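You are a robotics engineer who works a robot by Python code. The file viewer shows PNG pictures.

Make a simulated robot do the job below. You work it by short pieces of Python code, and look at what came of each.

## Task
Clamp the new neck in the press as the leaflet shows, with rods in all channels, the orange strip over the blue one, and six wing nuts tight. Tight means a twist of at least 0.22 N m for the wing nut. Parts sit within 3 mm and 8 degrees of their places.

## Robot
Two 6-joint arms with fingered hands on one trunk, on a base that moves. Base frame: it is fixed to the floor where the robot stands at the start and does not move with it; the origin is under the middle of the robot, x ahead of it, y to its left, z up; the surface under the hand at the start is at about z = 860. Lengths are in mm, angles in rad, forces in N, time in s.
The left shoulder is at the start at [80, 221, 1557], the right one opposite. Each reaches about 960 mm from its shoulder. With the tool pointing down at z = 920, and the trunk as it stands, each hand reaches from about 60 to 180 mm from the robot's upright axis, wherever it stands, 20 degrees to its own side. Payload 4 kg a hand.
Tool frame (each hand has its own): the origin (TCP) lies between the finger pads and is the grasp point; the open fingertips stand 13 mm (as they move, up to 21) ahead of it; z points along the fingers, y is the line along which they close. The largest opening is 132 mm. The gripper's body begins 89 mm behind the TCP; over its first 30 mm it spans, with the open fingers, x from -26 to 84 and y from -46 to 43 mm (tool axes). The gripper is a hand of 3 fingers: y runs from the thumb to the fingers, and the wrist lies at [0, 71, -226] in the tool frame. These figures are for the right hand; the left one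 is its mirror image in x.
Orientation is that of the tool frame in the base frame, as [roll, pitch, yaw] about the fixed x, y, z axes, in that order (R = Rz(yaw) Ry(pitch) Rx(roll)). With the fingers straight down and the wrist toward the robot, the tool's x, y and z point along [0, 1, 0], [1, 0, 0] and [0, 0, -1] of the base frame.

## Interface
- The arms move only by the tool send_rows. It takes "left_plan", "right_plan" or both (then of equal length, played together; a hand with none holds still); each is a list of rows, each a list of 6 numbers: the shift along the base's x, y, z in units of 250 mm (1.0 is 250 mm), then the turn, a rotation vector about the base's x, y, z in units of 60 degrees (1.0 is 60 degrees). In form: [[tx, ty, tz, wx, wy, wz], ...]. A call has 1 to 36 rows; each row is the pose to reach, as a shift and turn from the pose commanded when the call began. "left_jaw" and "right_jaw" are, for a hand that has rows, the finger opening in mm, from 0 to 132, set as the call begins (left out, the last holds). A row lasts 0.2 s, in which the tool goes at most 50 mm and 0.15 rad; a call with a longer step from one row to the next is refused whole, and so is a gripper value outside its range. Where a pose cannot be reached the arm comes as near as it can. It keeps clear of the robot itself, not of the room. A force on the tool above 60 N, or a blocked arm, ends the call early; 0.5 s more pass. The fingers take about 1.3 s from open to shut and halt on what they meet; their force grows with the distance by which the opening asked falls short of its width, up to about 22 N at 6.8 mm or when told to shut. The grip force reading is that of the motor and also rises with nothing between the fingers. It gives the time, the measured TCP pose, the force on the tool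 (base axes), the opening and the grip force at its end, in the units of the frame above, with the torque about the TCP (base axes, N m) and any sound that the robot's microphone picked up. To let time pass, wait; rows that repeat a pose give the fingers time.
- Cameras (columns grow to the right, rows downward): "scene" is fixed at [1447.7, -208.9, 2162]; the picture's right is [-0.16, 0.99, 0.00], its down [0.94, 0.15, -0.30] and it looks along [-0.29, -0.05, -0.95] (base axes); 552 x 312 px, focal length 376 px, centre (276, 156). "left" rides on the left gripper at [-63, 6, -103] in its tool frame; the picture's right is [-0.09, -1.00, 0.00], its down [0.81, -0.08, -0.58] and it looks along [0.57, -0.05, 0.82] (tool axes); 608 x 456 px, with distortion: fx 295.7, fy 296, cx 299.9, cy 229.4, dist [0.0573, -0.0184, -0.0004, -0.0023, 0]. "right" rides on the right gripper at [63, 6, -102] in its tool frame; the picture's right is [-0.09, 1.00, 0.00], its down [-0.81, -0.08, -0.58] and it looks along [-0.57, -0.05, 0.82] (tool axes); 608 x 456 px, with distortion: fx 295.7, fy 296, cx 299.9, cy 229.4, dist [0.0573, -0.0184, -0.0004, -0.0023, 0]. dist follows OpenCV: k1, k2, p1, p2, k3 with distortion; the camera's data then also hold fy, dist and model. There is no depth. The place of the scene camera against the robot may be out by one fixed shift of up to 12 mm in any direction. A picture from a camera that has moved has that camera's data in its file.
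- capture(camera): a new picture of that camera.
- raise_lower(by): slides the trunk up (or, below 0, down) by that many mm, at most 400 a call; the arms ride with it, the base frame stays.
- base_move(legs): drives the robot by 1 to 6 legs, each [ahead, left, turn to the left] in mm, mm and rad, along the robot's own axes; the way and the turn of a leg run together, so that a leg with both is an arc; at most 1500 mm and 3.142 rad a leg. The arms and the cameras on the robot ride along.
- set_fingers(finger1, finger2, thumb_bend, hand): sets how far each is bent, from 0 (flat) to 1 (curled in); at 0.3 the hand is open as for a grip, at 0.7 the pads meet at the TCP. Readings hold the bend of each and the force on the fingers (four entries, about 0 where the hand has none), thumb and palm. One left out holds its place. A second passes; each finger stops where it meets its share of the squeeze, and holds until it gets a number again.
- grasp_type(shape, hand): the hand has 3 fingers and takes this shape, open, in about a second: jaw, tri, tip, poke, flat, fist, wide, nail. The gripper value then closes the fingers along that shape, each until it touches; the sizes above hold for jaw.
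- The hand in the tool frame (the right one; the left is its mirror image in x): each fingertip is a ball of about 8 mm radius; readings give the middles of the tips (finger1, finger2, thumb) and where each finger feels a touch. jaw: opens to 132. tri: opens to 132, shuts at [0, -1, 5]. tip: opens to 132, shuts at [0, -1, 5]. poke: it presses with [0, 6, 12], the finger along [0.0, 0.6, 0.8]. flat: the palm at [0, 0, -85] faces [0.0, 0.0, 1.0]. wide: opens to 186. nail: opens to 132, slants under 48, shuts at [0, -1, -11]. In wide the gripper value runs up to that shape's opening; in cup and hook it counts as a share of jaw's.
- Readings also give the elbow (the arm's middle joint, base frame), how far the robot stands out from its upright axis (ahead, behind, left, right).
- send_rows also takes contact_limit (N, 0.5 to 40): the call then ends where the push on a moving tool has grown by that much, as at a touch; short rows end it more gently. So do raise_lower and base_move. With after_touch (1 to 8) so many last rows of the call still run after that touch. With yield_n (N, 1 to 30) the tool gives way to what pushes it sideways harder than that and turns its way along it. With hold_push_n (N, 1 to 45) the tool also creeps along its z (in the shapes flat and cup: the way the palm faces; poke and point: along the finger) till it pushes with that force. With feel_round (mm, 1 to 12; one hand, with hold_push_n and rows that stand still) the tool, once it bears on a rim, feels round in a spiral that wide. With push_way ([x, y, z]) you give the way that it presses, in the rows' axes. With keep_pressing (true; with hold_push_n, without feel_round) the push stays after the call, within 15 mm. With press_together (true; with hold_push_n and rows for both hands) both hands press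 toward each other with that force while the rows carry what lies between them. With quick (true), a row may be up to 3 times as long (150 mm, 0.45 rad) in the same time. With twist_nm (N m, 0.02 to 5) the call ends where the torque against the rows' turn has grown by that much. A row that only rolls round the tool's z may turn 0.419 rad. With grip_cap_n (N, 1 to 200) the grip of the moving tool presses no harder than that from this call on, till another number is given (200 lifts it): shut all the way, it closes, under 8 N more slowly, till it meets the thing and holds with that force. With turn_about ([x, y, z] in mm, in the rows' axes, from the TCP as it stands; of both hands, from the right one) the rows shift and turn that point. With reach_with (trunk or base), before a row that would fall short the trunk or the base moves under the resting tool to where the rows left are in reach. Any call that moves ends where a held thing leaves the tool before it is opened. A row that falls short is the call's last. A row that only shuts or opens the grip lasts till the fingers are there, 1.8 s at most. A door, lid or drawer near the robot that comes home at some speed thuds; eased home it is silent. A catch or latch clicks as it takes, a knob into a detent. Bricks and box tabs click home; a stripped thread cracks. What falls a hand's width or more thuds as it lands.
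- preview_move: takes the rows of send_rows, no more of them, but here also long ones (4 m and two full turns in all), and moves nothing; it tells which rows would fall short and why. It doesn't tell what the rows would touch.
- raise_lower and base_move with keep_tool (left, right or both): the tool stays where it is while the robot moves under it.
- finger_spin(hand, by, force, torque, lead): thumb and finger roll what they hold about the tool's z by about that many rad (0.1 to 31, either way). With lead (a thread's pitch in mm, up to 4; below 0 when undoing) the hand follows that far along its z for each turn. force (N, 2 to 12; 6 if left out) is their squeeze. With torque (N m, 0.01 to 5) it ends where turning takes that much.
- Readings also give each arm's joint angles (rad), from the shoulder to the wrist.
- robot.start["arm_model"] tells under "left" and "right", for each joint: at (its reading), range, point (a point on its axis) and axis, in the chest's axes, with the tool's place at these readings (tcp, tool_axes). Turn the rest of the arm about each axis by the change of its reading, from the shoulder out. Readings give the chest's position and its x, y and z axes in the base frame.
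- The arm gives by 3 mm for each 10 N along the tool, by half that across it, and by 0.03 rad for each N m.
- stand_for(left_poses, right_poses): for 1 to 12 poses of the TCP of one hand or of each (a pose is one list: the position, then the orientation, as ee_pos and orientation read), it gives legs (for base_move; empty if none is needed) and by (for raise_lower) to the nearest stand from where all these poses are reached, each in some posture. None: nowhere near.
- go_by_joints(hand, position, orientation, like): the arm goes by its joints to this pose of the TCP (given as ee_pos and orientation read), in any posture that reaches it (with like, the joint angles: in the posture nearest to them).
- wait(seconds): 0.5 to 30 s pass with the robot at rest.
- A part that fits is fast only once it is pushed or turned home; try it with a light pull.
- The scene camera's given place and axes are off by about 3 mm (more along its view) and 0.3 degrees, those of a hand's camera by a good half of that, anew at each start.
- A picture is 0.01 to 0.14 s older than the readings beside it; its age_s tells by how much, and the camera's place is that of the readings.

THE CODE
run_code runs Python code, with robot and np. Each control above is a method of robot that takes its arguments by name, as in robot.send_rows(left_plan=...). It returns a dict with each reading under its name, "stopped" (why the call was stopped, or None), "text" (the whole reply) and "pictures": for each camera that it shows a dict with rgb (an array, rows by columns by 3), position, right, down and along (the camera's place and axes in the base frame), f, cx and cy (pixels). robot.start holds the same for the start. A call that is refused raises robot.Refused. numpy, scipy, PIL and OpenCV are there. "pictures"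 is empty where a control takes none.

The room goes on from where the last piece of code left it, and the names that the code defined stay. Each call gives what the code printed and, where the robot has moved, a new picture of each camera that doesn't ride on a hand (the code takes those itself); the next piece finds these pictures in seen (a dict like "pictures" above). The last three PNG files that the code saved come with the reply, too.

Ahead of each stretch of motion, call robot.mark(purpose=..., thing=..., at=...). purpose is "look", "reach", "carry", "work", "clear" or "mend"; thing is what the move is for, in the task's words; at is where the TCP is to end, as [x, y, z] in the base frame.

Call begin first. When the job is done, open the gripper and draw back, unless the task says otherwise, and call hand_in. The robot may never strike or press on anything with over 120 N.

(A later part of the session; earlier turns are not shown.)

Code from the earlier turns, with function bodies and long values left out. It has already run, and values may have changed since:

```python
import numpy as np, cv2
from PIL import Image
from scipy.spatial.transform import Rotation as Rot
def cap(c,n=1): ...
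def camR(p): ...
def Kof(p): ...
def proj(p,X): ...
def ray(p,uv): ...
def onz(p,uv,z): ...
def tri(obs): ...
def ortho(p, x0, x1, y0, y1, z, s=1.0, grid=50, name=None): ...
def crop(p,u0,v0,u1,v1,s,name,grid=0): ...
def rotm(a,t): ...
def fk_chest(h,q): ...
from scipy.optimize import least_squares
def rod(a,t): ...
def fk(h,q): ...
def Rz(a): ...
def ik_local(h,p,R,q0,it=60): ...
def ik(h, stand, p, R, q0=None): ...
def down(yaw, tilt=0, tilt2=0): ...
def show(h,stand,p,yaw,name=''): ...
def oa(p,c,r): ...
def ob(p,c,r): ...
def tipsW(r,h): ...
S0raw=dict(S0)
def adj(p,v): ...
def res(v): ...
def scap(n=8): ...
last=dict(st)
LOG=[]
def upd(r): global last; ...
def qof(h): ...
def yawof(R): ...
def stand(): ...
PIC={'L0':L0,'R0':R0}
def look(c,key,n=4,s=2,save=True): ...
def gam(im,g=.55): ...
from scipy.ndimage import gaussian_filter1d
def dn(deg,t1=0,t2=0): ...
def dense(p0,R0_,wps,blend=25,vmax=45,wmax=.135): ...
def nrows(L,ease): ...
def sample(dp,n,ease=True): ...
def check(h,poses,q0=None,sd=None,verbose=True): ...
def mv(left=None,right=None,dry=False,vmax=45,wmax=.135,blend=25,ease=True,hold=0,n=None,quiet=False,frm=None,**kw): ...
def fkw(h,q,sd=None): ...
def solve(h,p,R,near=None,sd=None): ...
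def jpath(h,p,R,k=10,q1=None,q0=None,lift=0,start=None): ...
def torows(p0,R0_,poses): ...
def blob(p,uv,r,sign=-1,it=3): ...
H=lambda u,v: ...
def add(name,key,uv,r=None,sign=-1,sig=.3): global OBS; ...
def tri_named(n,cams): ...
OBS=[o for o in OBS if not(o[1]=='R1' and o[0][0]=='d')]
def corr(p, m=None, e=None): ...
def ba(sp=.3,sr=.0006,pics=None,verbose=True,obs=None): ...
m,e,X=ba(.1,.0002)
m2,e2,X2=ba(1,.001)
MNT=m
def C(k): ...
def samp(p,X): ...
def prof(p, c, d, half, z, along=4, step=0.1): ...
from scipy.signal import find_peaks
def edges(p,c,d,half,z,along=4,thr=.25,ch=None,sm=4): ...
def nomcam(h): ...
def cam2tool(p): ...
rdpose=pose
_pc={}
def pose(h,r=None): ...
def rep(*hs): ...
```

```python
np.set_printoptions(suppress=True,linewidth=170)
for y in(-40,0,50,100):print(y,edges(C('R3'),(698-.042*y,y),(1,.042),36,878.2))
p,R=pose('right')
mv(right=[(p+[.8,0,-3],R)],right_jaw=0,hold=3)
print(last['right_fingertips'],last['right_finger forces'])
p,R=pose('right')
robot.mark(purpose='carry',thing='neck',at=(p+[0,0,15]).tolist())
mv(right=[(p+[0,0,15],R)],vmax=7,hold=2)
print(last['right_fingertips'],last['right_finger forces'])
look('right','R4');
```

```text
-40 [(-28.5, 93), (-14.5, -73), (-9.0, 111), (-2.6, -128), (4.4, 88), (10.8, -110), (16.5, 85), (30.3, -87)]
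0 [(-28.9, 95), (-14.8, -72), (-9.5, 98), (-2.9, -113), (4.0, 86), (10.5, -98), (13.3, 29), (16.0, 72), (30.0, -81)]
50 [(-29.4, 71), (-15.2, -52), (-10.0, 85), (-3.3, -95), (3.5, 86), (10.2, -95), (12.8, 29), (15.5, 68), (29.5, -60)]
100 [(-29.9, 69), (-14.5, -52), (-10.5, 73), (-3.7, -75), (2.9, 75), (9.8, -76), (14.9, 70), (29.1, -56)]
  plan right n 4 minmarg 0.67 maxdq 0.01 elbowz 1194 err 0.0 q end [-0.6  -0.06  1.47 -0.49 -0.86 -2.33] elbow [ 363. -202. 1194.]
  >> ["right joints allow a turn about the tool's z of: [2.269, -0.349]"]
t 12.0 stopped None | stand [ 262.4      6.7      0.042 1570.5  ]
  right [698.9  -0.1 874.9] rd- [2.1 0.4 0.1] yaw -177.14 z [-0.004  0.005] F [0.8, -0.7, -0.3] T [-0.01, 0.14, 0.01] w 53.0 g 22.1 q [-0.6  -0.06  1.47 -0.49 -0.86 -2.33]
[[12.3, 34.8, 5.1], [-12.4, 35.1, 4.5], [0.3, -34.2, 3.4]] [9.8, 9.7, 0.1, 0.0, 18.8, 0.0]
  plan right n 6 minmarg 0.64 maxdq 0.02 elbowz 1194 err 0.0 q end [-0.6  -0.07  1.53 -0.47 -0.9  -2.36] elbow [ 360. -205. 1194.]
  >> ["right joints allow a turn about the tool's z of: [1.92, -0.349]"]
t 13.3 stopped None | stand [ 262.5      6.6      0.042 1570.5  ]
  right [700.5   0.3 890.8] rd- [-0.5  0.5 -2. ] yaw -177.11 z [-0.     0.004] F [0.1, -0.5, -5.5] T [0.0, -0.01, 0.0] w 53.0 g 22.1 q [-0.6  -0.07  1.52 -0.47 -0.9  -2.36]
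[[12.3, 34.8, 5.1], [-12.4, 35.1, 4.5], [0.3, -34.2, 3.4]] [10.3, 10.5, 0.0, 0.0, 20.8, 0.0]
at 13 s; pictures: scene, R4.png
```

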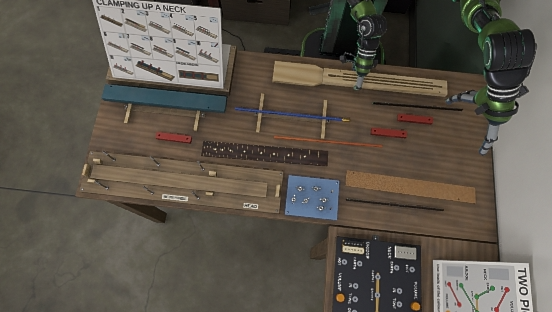

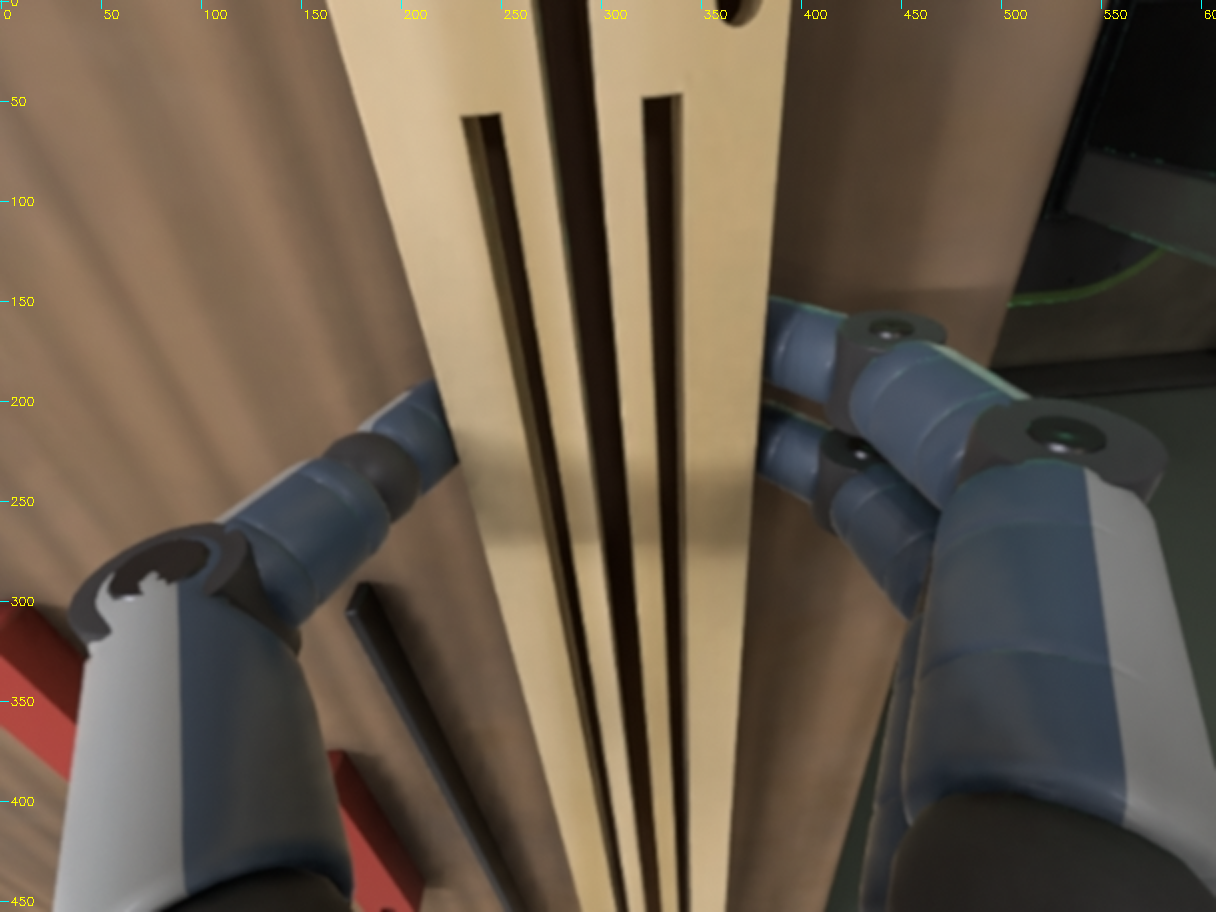

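```python
ims=[ortho(C(k),740,820,40,240,868,4,10) for k in('R2','R3','R4')]
Image.fromarray(np.vstack(ims)).save('a.png')
for k in('R2','R3','R4'):
    print(k,edges(C(k),(780,130),(1,.07),15,868,sm=3),edges(C(k),(640,100),(1,.04),35,859,sm=3))
def cmdpos(h):
    # commanded mean fingertip position, sub-mm by dithering the preview
    out=[]
    for d in(0,.25,.5,.75):
        r=robot.preview_move(**{h+'_plan':[[d/250,d/250,d/250,0,0,0]]})
        t=[v for k,v in r.items() if 'fingertips' in k][0];out.append(np.array(t)-d)
    t=np.mean(out,0);R=pose(h)[1]
    return (t-np.array(last[h+'_fingertips'])@R.T).mean(0)
for h in('left','right'):print(h,'cmd',cmdpos(h).round(1),'cam',pose(h)[0].round(1),'ee',last[h+'_ee_pos'],'fk',fkw(h,qof(h))[0].round(1))
for r in LOG:print(r['clock'],r['left_ee_pos'],r['left_orientation'],r['left_joint angles'],r['chest position'])
```

```text
R2 [(-12.5, -6), (-7.4, 9), (-3.5, 12), (3.4, 3)] [(23.1, 53)]
R3 [(-7.6, 12), (-4.2, 18)] [(19.5, 72)]
R4 [(-13.8, -11), (-5.0, 12), (-1.5, 17), (3.3, 4)] [(16.2, 62), (34.6, -20)]
left cmd [1018.9  224.5 1299.1] cam [1019.4  224.7 1300.3] ee [1019.3, 224.0, 1299.2] fk [1019.6  224.9 1300.8]
right cmd [701.1   1.3 889. ] cam [700.5   0.3 890.8] ee [700.0, 0.8, 888.8] fk [700.5   0.5 889.8]
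2.5 [1006.4, 258.1, 1151.8] [2.455, 0.001, 1.612] [0.0, 0.63, 0.0, 1.295, 0.0, -1.936, 0.0] [262.7, 6.4, 1570.8]
9.0 [1019.4, 224.5, 1300.4] [3.137, -0.002, -1.046] [-0.106, 0.911, 0.0, 1.243, -0.365, -1.548, -2.656] [262.1, 6.7, 1570.5]
10.5 [1019.1, 224.0, 1299.2] [3.137, -0.002, -1.046] [-0.106, 0.911, 0.0, 1.241, -0.365, -1.546, -2.655] [262.2, 6.6, 1570.5]
12.0 [1019.4, 224.1, 1299.0] [3.137, -0.002, -1.046] [-0.106, 0.911, 0.0, 1.241, -0.365, -1.546, -2.655] [262.4, 6.7, 1570.5]
13.3 [1019.3, 224.0, 1299.2] [3.137, -0.002, -1.046] [-0.106, 0.911, 0.0, 1.241, -0.365, -1.546, -2.655] [262.5, 6.6, 1570.5]
at 13 s; pictures: scene, a.png
```

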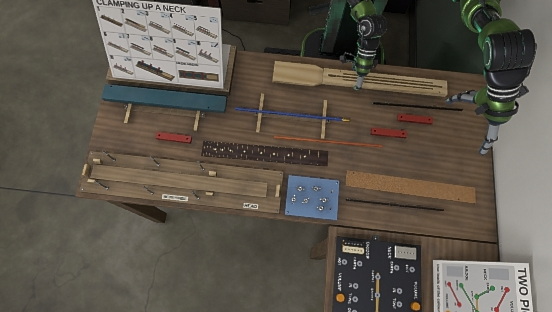

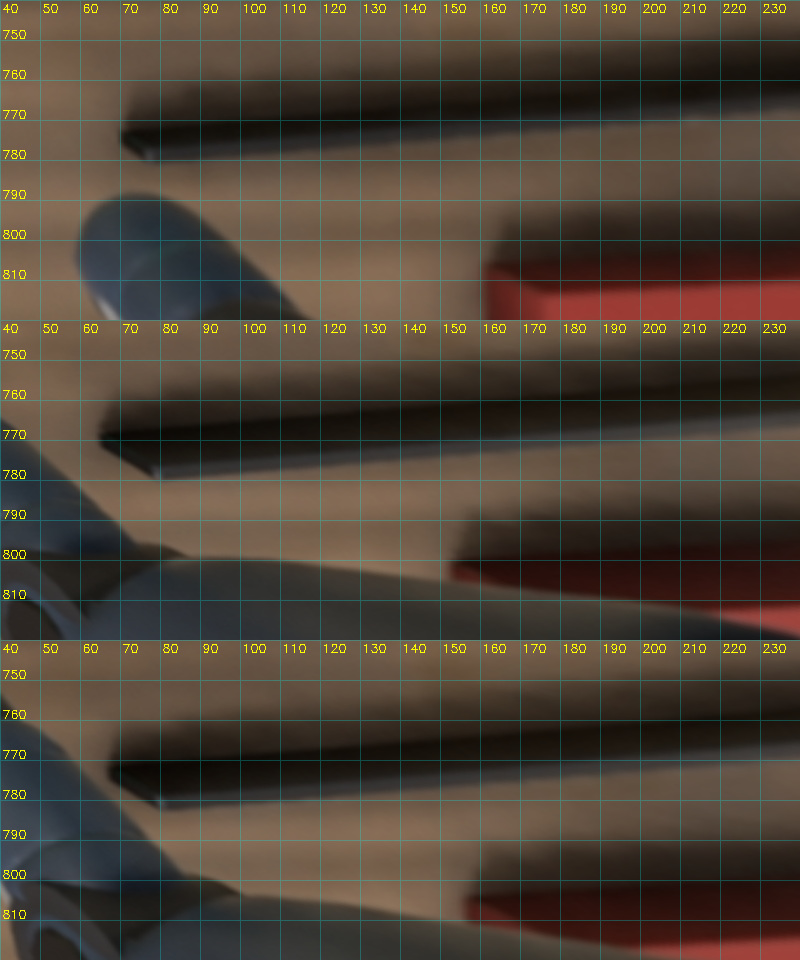

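```python
FUS=[]
def rmean(Rs,w=None): return Rot.from_matrix(np.array(Rs)).mean(w).as_matrix()
def pose(h,r=None):
    if r is not None: return rdpose(h,r)
    if _pc.get(h,(None,))[0]!=('f',len(LOG)):
        p=robot.capture(camera=h)['pictures'][h];p['hand']=h
        a=cam2tool(p);b=rdpose(h)
        cp=np.array(last['chest position']);cr=Rot.from_matrix(np.array(last['chest axes']).T).as_matrix()
        f=fk(h,qof(h));c=(cp+cr@f[0],cr@f[1])
        R=rmean([a[1],b[1],c[1]]);P_=(a[0]+b[0]+c[0])/3
        _pc[h]=(('f',len(LOG)),(P_,R))
        FUS.append(dict(h=h,t=last['clock'],cam=a,ee=b,fk=c,cmd=cmdpos(h),F=last[h+'_force']))
    a,b=_pc[h][1];return a.copy(),b.copy()
def setcam(p,P_,R):
    c,M=nomcam(p['hand']);p['position']=P_+R@c;p['right'],p['down'],p['along']=M@R.T
def look(c,key,n=4,s=2,save=True):
    p=cap(c,n);p['hand']=c;p['rd']=last;p['raw']={k:p[k] for k in('position','right','down','along')}
    p['ee']=pose(c);setcam(p,*p['ee']);PIC[key]=p
    if save: crop(p,0,0,608,456,s,key+'.png',50)
    return p
def route(s0,legs,k=20):
    x,y,a,z=s0;out=[]
    for f,l,t in legs:
        for i in range(k):
            a+=t/k/2;x+=(f*np.cos(a)-l*np.sin(a))/k;y+=(f*np.sin(a)+l*np.cos(a))/k;a+=t/k/2;out.append((x,y,a,z))
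    return out
def segd(a,b,Q):
    t=np.clip((Q-a)@(b-a)/((b-a)@(b-a)),0,1);return np.linalg.norm(Q-a-t[:,None]*(b-a),axis=1).min()
LEAF=np.array([np.array([824-117*u,-490,892+308*u])+v*np.array([20,-420,0]) for u in np.linspace(0,1,10) for v in np.linspace(0,1,20)])
carry=((850,-10,1290),dn(182.8))
qc=solve('right',*carry);print(qc)
s0=stand()
legs=[[12,-830,0],[0,-1076,np.pi/2],[0,-1076,np.pi/2]]
rt=route(s0,legs);print(np.round(rt[19],2),np.round(rt[39],2),np.round(rt[-1],2))
md={}
for sd in rt:
    sd=(sd[0],sd[1],sd[2],1557)
    for h,q in(('right',qc),('left',qof('left'))):
        p,R,pts=fkw(h,q,sd)
        for nm,a,b in(('upper',pts[1],pts[2]),('fore',pts[2],pts[4]),('hand',pts[4],p)):md[h+nm]=min(md.get(h+nm,1e9),segd(a,b,LEAF))
        if h=='right':md['neck']=min(md.get('neck',1e9),segd(p-R[:,0]*345,p+R[:,0]*345,LEAF))
print({k:round(v) for k,v in md.items()})
mv(right=[((705,0,990),None),carry],dry=True)
print(fkw('left',qof('left'))[2].round(),fkw('right',qc)[2].round())
```

```text
[-0.39129283  0.55223973  1.92004044 -0.25012597 -1.80380158 -2.90043383]
[ 309.02 -822.18    0.04 1570.5 ] [ 1022.11 -1478.26     1.61  1570.5 ] [1678.19 -765.17    3.18 1570.5 ]
{'rightupper': 136, 'rightfore': 129, 'righthand': 186, 'neck': 77, 'leftupper': 158, 'leftfore': 158, 'lefthand': 111}
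  plan right n 12 minmarg 0.10 maxdq 0.13 elbowz 1193 err 0.0 q end [-0.39  0.55  1.92 -0.25 -1.8  -2.9 ] elbow [ 560. -115. 1271.]
dry ok True
[[ 333.  230. 1674.]
 [ 333.  230. 1570.]
 [ 652.  210. 1371.]
 [ 765.  202. 1399.]
 [ 959.  190. 1527.]
 [ 997.  212. 1473.]] [[ 352. -211. 1674.]
 [ 352. -211. 1570.]
 [ 560. -115. 1271.]
 [ 648.  -74. 1333.]
 [ 779.  -14. 1516.]
 [ 824.  -11. 1462.]]
at 13 s; pictures: scene
```

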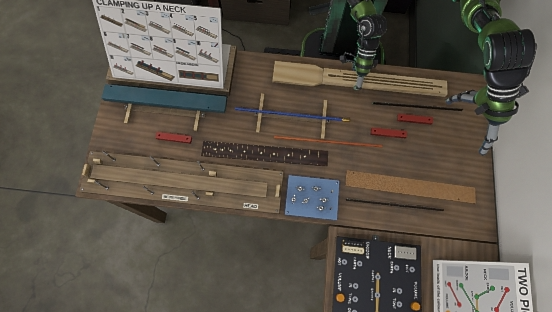

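```python
robot.mark(purpose='carry',thing='neck',at=[850,-10,1300])
mv(right=[((705,0,990),None),((850,-10,1300),dn(182.8))],vmax=40)
robot.mark(purpose='carry',thing='neck',at=[897,-840,1287])
r=upd(robot.base_move(legs=[[12,-830,0]]))
print([l for l in r['text'].split('\n') if not l.startswith('left_')])
rep('left','right')
look('left','L3');look('right','R5');
```

```text
plan right n 13 minmarg 0.10 maxdq 0.12 elbowz 1193 err 0.0 q end [-0.39  0.57  1.92 -0.25 -1.83 -2.91] elbow [ 565. -113. 1275.]
  >> ["right joints allow a turn about the tool's z of: [0.698, 0.0]"]
t 16.7 stopped None | stand [ 264.       6.7      0.042 1571.1  ]
  right [ 851.7   -9.9 1299.4] rd- [-1.4  0.5  0.1] yaw -177.20 z [-0.002  0.003] F [0.6, -0.7, -5.0] T [-0.04, -0.01, -0.01] w 53.0 g 22.2 q [-0.39  0.57  1.92 -0.25 -1.82 -2.9 ]
['clock: 22.3', 'right_ee_pos: [895.9, -840.6, 1296.3]', 'right_orientation: [3.14, 0.0, -1.532]', 'right_force: [0.8, -0.7, -5.2]', 'right_torque: [0.04, -0.01, 0.03]', 'right_width: 52.6', 'right_finger_force: 21.6', 'right_shape: jaw', 'right_bend: [0.54, 0.54, 0.54]', 'right_finger forces: [11.1, 10.9, 0.0, 0.1, 22.1, 0.0]', 'right_fingertips: [[12.3, 34.8, 5.1], [-12.4, 35.1, 4.5], [0.3, -34.2, 3.4]]', 'right_touch: [[11.5, 28.0, 5.5], [-11.6, 28.7, 5.1], [0.1, -28.9, 3.0]]', 'right_joint angles: [-0.393, 0.593, 0.0, 1.932, -0.255, -1.854, -2.915]', 'right_elbow: [608.7, -940.7, 1269.6]', 'trunk travel left (down, up): [-809.0, 31.0]', 'robot x, y, heading: [299.5, -821.3, 0.035]', 'stands out: [849.0, 290.0, 300.0, 314.0]', 'chest position: [310.5, -820.8, 1558.0]', 'chest axes: [[0.9994, 0.0331, -0.0044], [-0.0331, 0.9995, -0.0002], [0.0044, 0.0003, 1.0]]']
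t 22.3 stopped None | stand [ 310.5   -820.8      0.033 1558.   ]
  left [1065.3 -609.5 1298. ] rd- [-0.1  0.7 -0.2] yaw -150.33 z [-0.003 -0.003] F [-0.2, -0.4, -0.4] T [0.04, -0.01, -0.03] w 131.9 g 0.1 q [-0.11  0.92  1.26 -0.36 -1.58 -2.66]
  right [ 895.9 -841.5 1296.7] rd- [-0.   0.9 -0.4] yaw -177.67 z [-0.002 -0.001] F [0.8, -0.7, -5.2] T [0.04, -0.01, 0.03] w 52.6 g 21.6 q [-0.39  0.59  1.93 -0.26 -1.85 -2.92]
at 22 s; pictures: scene, L3.png, R5.png
```

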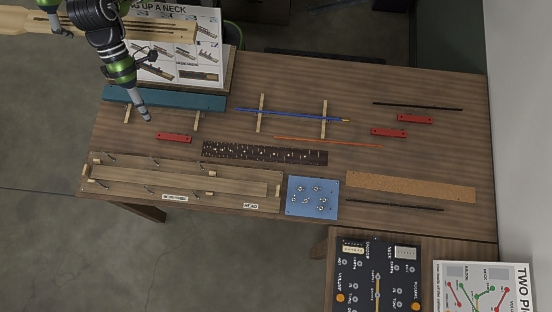

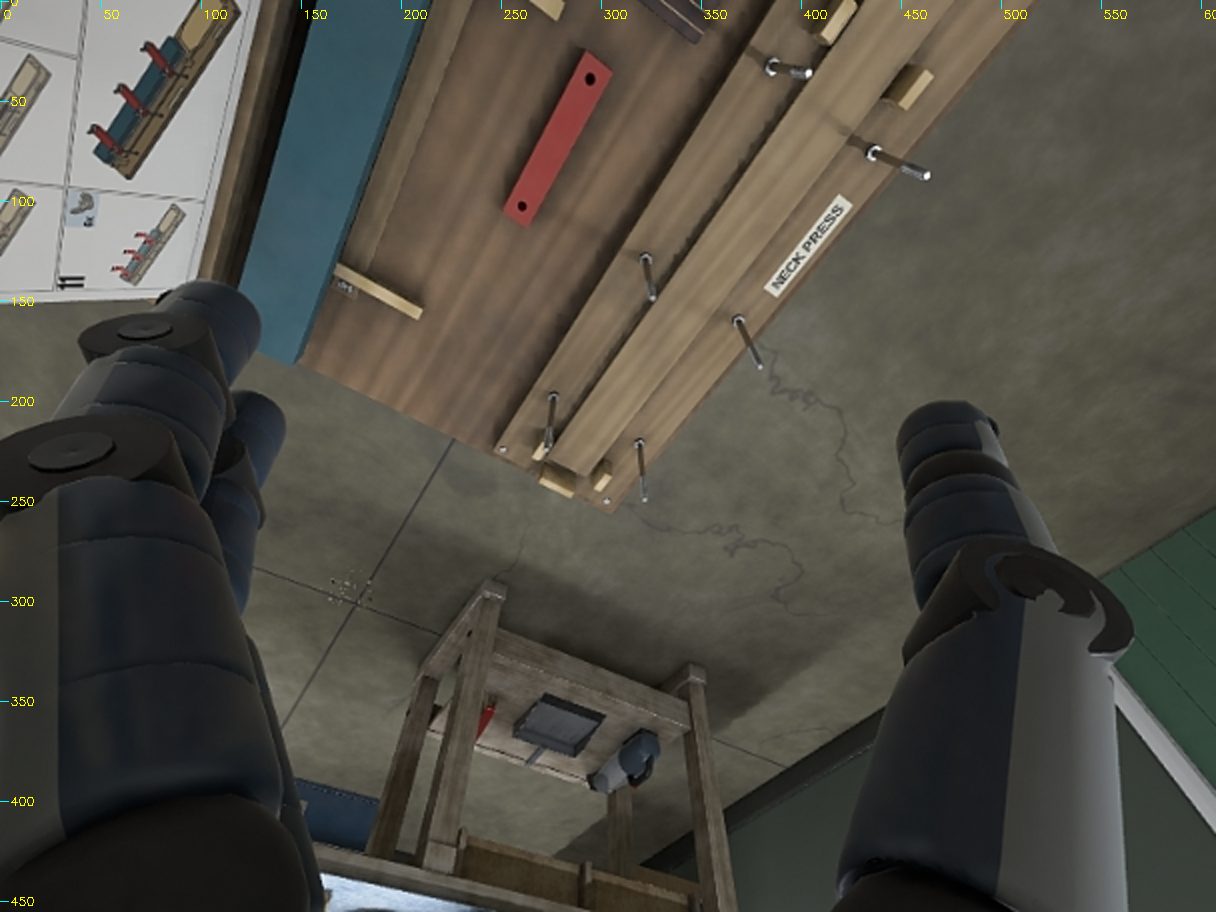

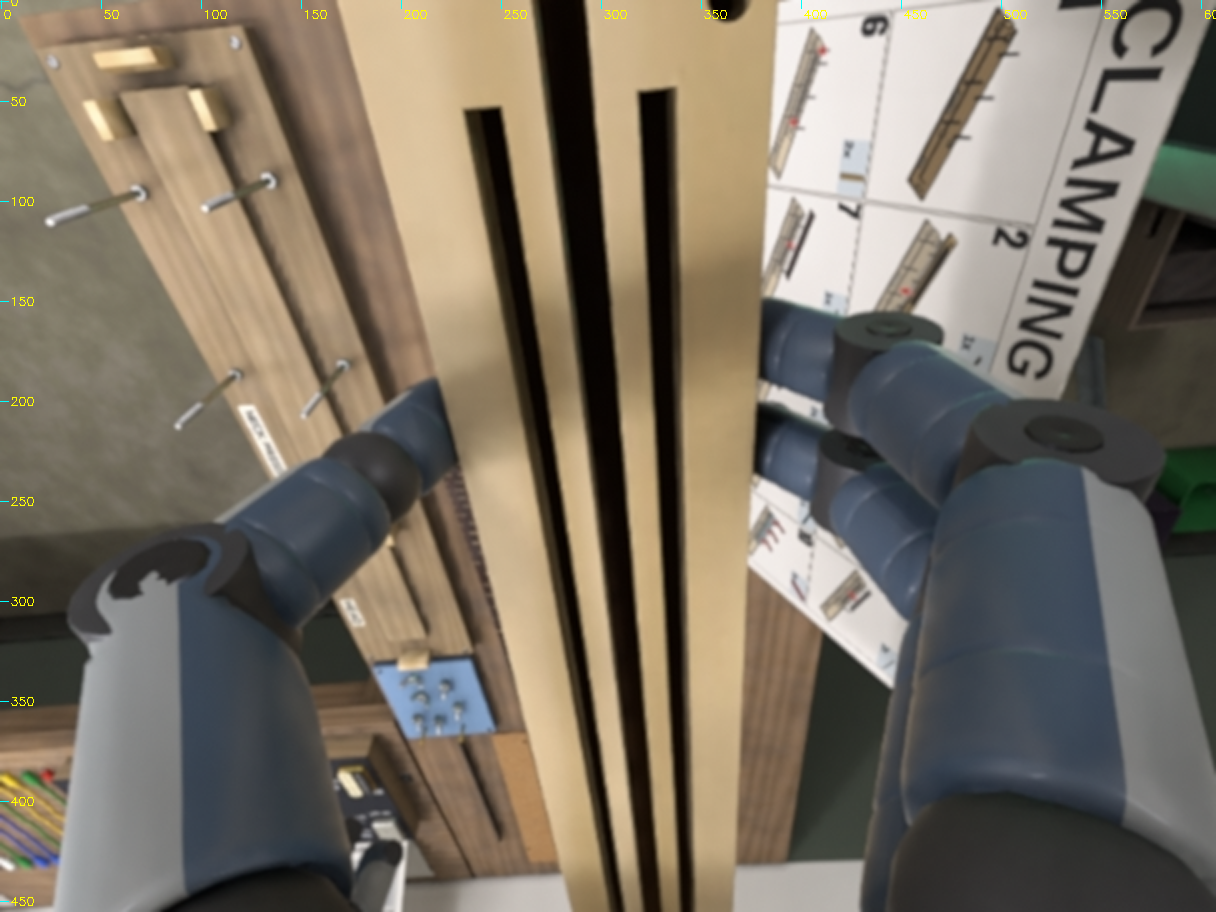

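```python
L3=C('L3')
print(onz(L3,[H(487,578),H(505,584),H(692,662),H(420,665)],0).round())
print([ (z,onz(L3,H(425,868),z).round().tolist(),onz(L3,H(330,850),z).round().tolist()) for z in (700,800,850,900)])
print('bench corner',onz(L3,H(611,513),859))
legs=[[0,-1068,np.pi/2+.004],[0,-1068,np.pi/2+.004]]
s0=stand();rt=route(s0,legs)
def foot(sd,f=295,w=250):
    return np.array([sd[:2]+Rz(sd[2])[:2,:2]@np.array(c) for c in[(f,w),(f,-w),(-f,-w),(-f,w)]])
def clr(sd,pt,f=295,w=250):
    d=np.abs(Rz(sd[2])[:2,:2].T@(np.array(pt)-sd[:2]))-[f,w];return np.linalg.norm(np.maximum(d,0))
for pt in[(682,-937),(1278,-912),(1650,-1880),(1600,-1830)]:print(pt,round(min(clr(np.array(sd),pt) for sd in rt)))
print(np.round(rt[19],2),np.round(rt[-1],2))
```

```text
[[ 1569. -1982.     0.]
 [ 1633. -1972.     0.]
 [ 2423. -1928.     0.]
 [ 1592. -2535.     0.]]
[(700, [1708.0, -2330.0, 700.0], [1459.0, -2367.0, 700.0]), (800, [1611.0, -2077.0, 800.0], [1398.0, -2108.0, 800.0]), (850, [1563.0, -1950.0, 850.0], [1367.0, -1979.0, 850.0]), (900, [1514.0, -1823.0, 900.0], [1337.0, -1849.0, 900.0])]
bench corner [1305.13001555 -925.20839037  859.        ]
(682, -937) 47
(1278, -912) 72
(1650, -1880) 264
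(1600, -1830) 195
[ 1013.65 -1476.24     1.61  1558.  ] [1666.27 -770.47    3.18 1558.  ]
at 22 s; pictures: none, as the robot has not moved
```

```python
robot.mark(purpose='carry',thing='neck',at=[1033,-324,1297])
r=upd(robot.base_move(legs=legs+[[25,-425,0]]))
print([l for l in r['text'].split('\n') if not l.startswith(('left_','right_'))])
rep('left','right')
look('left','L4');look('right','R6');
```

```text
['clock: 35.7', 'trunk travel left (down, up): [-809.0, 31.0]', 'robot x, y, heading: [1618.0, -364.1, -3.124]', 'stands out: [848.0, 290.0, 303.0, 311.0]', 'chest position: [1613.2, -366.0, 1556.0]', 'chest axes: [[-0.9998, -0.0215, -0.0042], [0.0215, -0.9998, -0.0022], [-0.0042, -0.0023, 1.0]]', 'cut short: leg 1, 2']
t 35.7 stopped None | stand [1613.2  -366.     -3.12 1556.  ]
  left [ 855.7 -568.3 1296.9] rd- [ 0.7 -0.8 -0.1] yaw 28.98 z [0.002 0.005] F [0.7, 0.2, 0.0] T [-0.01, 0.01, 0.0] w 131.9 g 0.0 q [-0.11  0.92  1.26 -0.36 -1.58 -2.66]
  right [1028.7 -337.7 1297.2] rd- [0.3 0.3 0.3] yaw 1.65 z [0.001 0.003] F [-0.6, -0.3, -5.3] T [0.01, 0.01, 0.02] w 51.6 g 22.0 q [-0.39  0.59  1.93 -0.26 -1.85 -2.92]
at 36 s; pictures: scene, L4.png, R6.png
```

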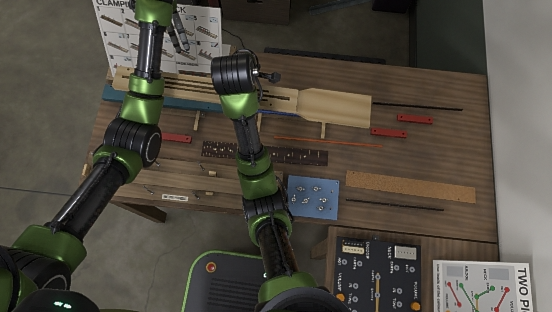

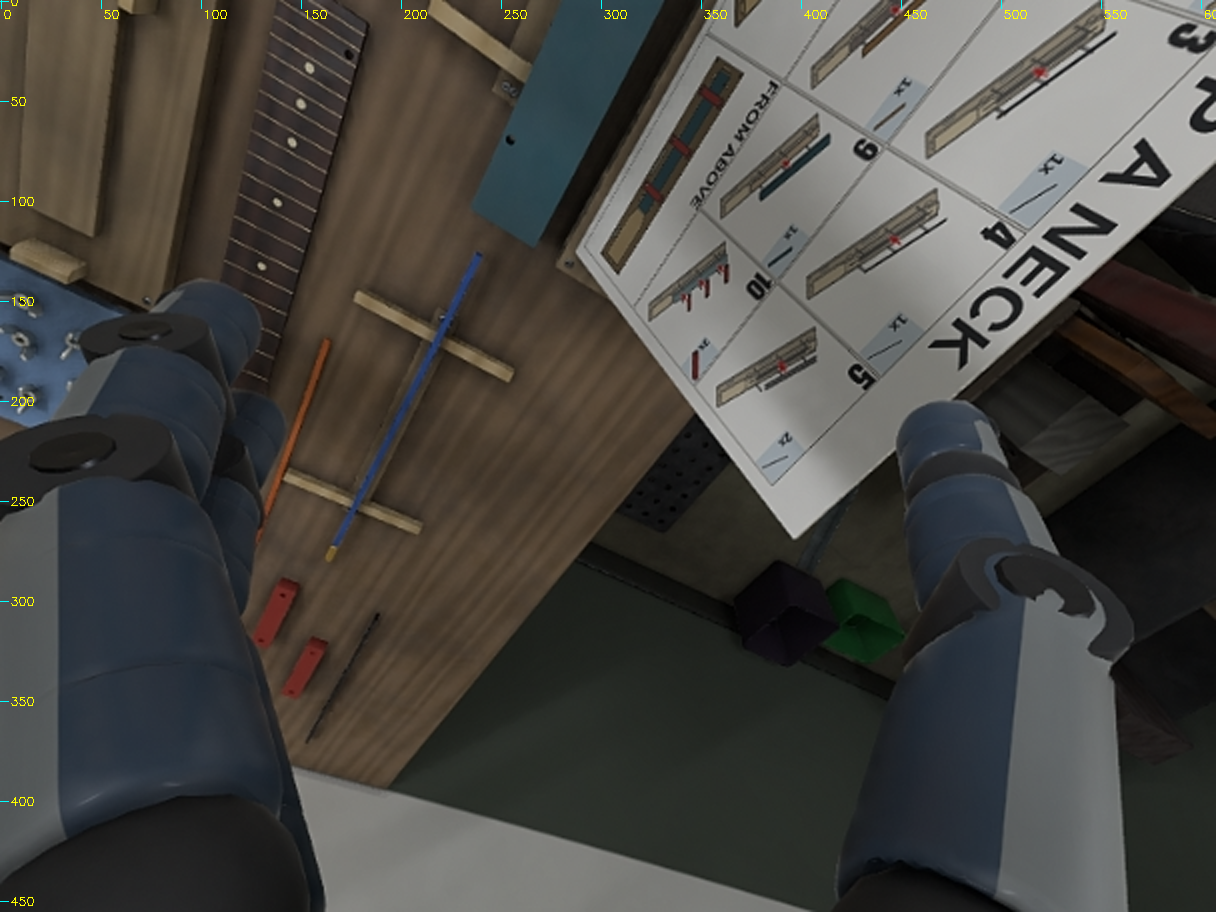

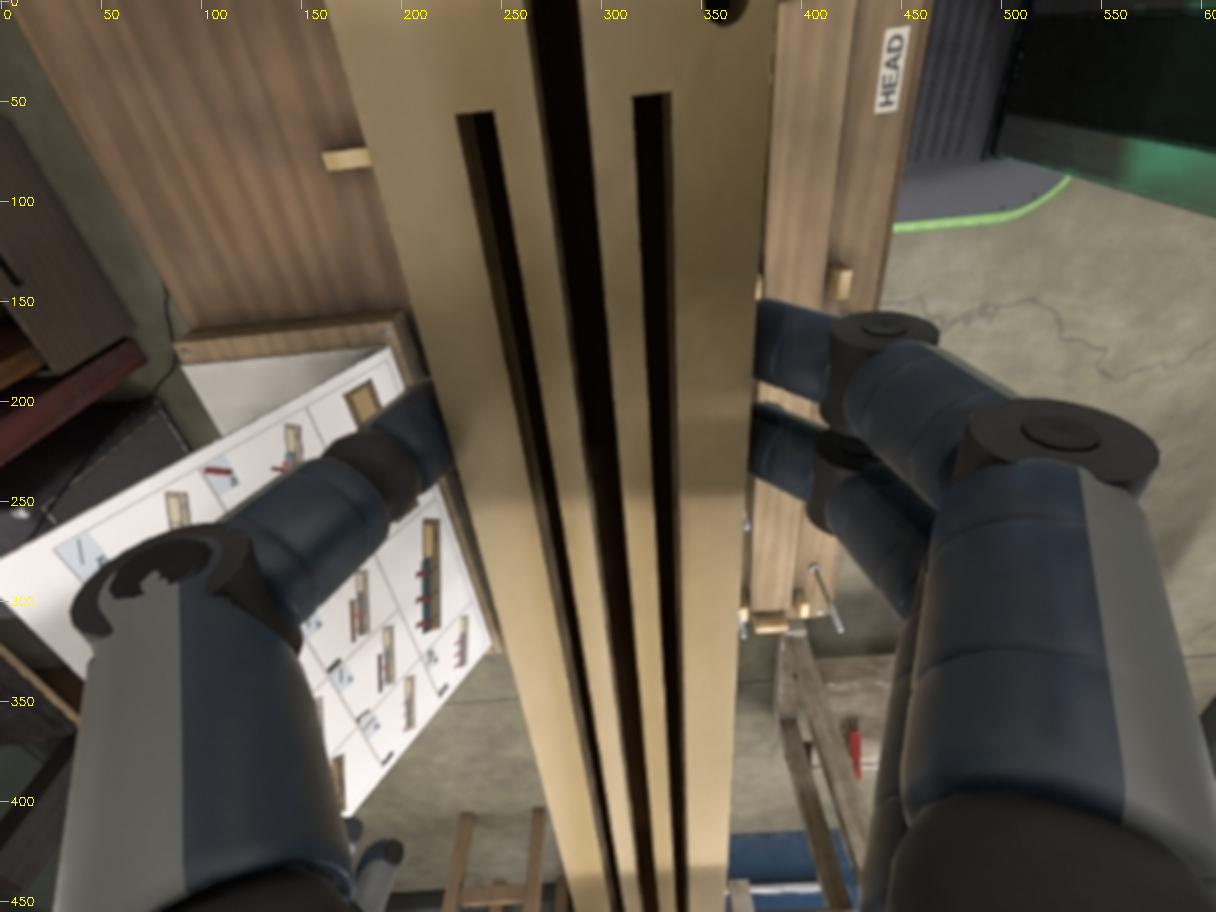

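```python
look('left','L4',n=24,save=False)
Sc=corr(PIC['S0'])
TR,e1=tri([(Sc,(220.6,7.6)),(C('L4'),H(793,539))]);BR,e2=tri([(Sc,(223,88)),(C('L4'),H(578,250))]);print(TR,e1,BR,e2)
ul=np.array([.04,-1,0]);ul/=np.linalg.norm(ul);vl=(BR-TR);LH=np.linalg.norm(vl);vl/=LH
def leaf(p,a0,a1,b0,b1,s):
    a=np.arange(a1,a0,-1/s);b=np.arange(b0,b1,1/s)
    X=TR+a[None,:,None]*ul+b[:,None,None]*vl
    im=samp(p,X);return np.clip(im*250/np.percentile(im,97),0,255).astype(np.uint8)
Image.fromarray(leaf(C('L4'),0,270,20,330,5)).save('a.png')
Image.fromarray(np.hstack([leaf(C('R5'),230,430,20,330,3.5),leaf(C('L3'),130,430,20,330,3.5)])).save('b.png')
```

```text
[ 674.50145872 -495.98740019 1155.41741937] [array([0. , 0.1]), array([0.1, 0.1])] [ 824.46062445 -490.94551206  892.24961134] [array([-0.1,  0.1]), array([0.1, 0.2])]
at 36 s; pictures: a.png, b.png
```

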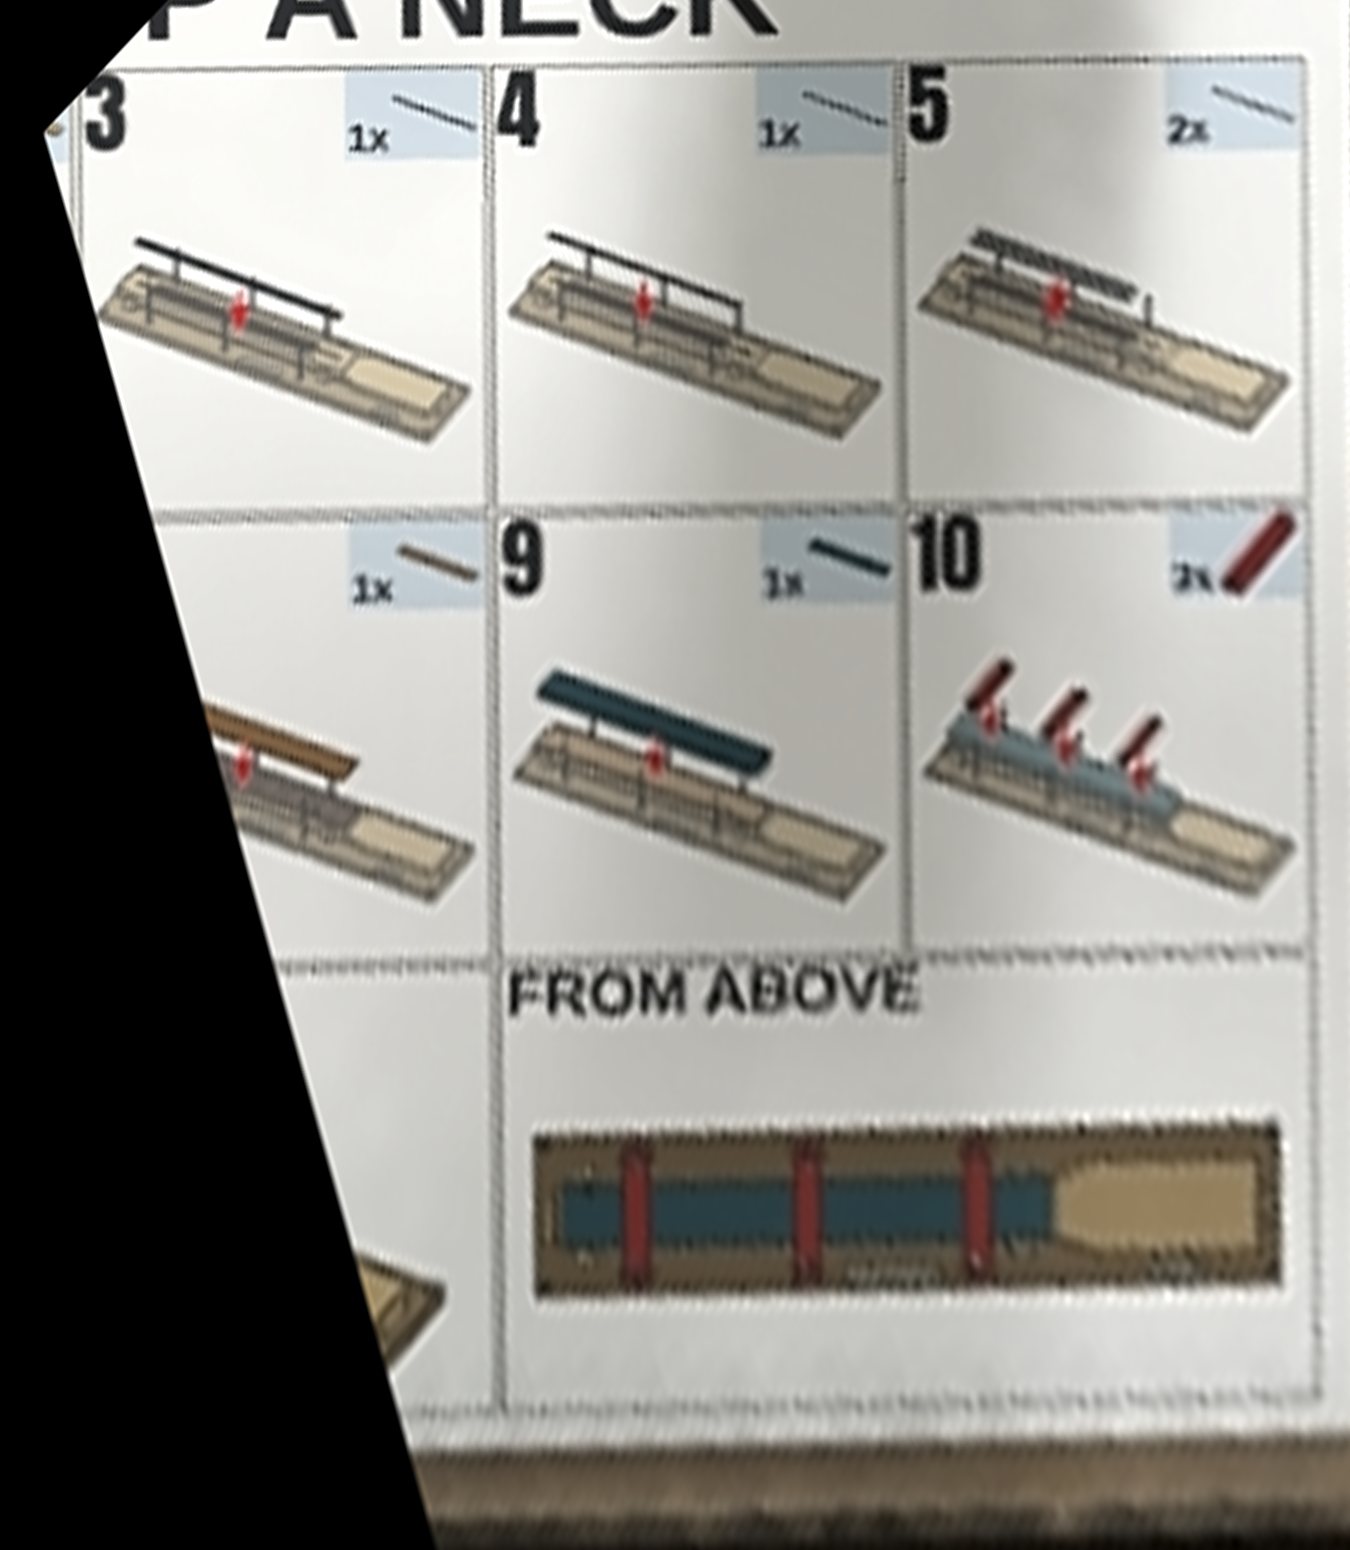

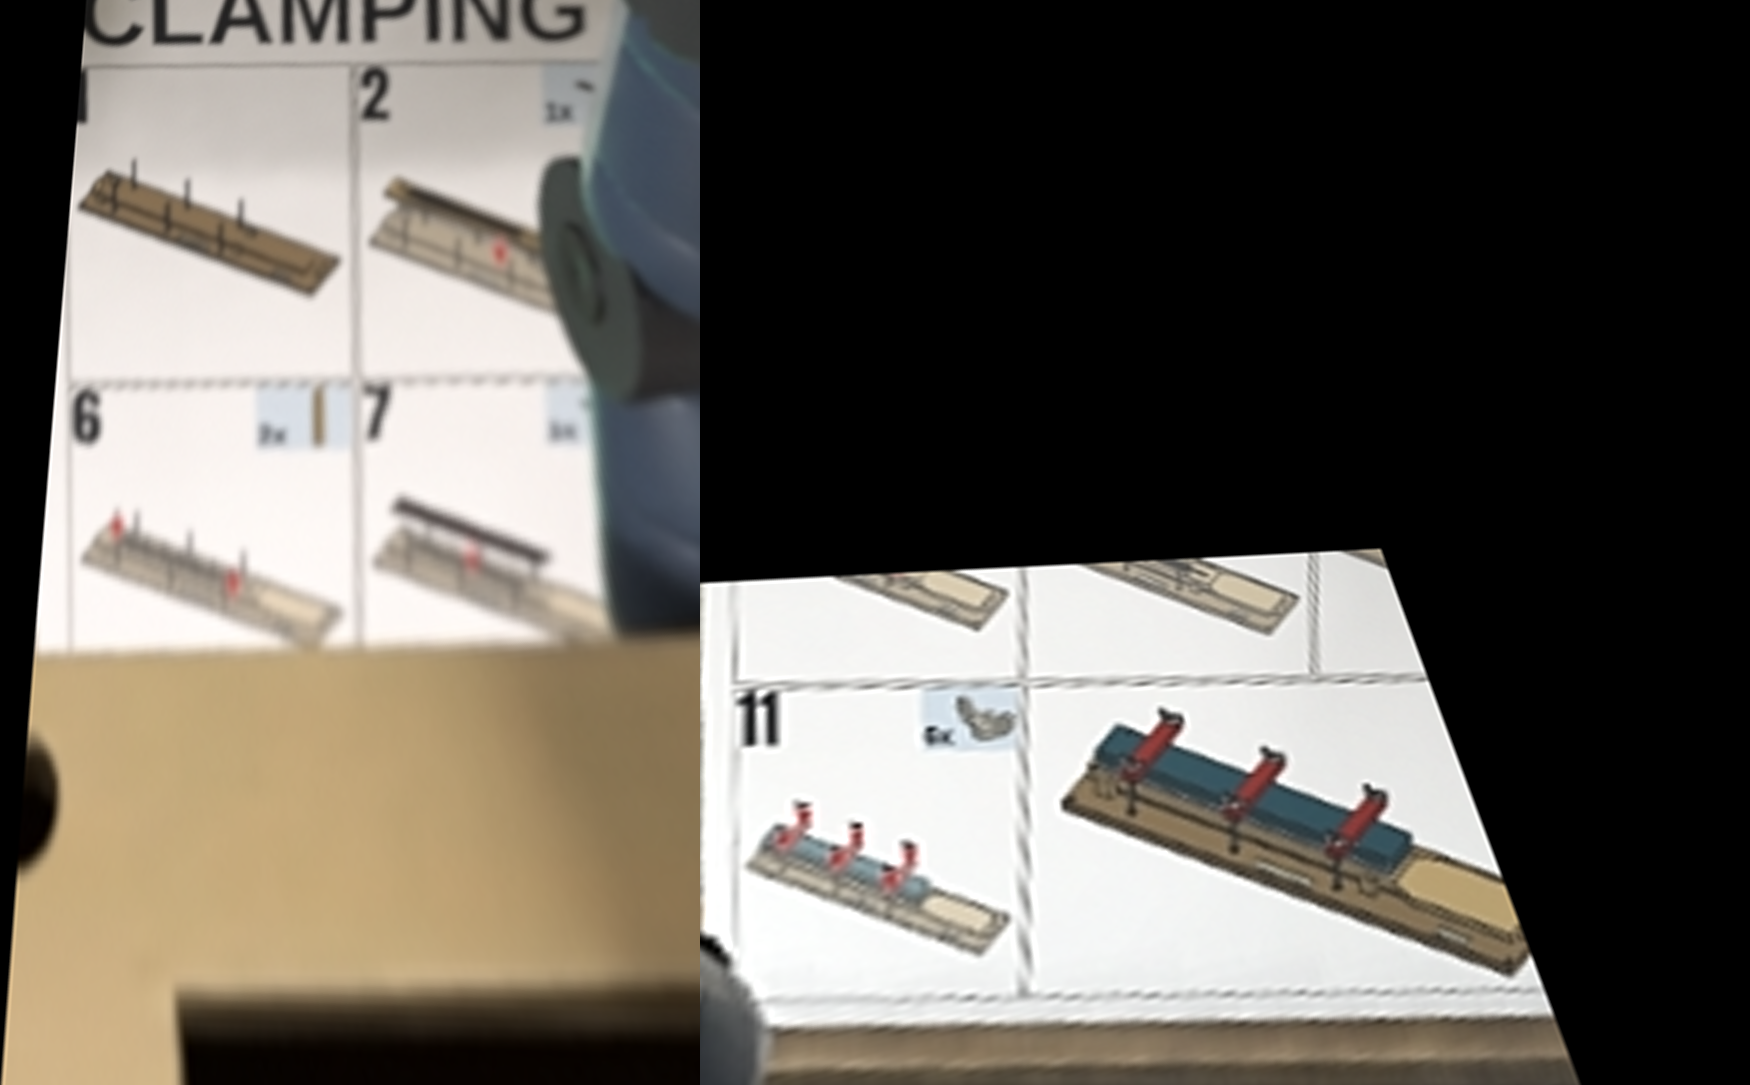

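```python
a=crop(PIC['L3'],235,175,345,270,7,None,10);b=crop(PIC['L3'],365,0,475,95,7,None,10)
Image.fromarray(np.hstack([a,b])).save('a.png')
a=crop(PIC['R5'],15,5,145,120,6,None,10);b=crop(PIC['R1'],478,90,608,205,6,None,10)
Image.fromarray(np.hstack([a,b])).save('b.png')
a=crop(PIC['L2'],140,260,285,440,5,None,10);b=crop(PIC['L4'],0,0,145,180,5,None,10)
Image.fromarray(np.hstack([a,b])).save('c.png')
```

```text
at 36 s; pictures: a.png, b.png, c.png
```

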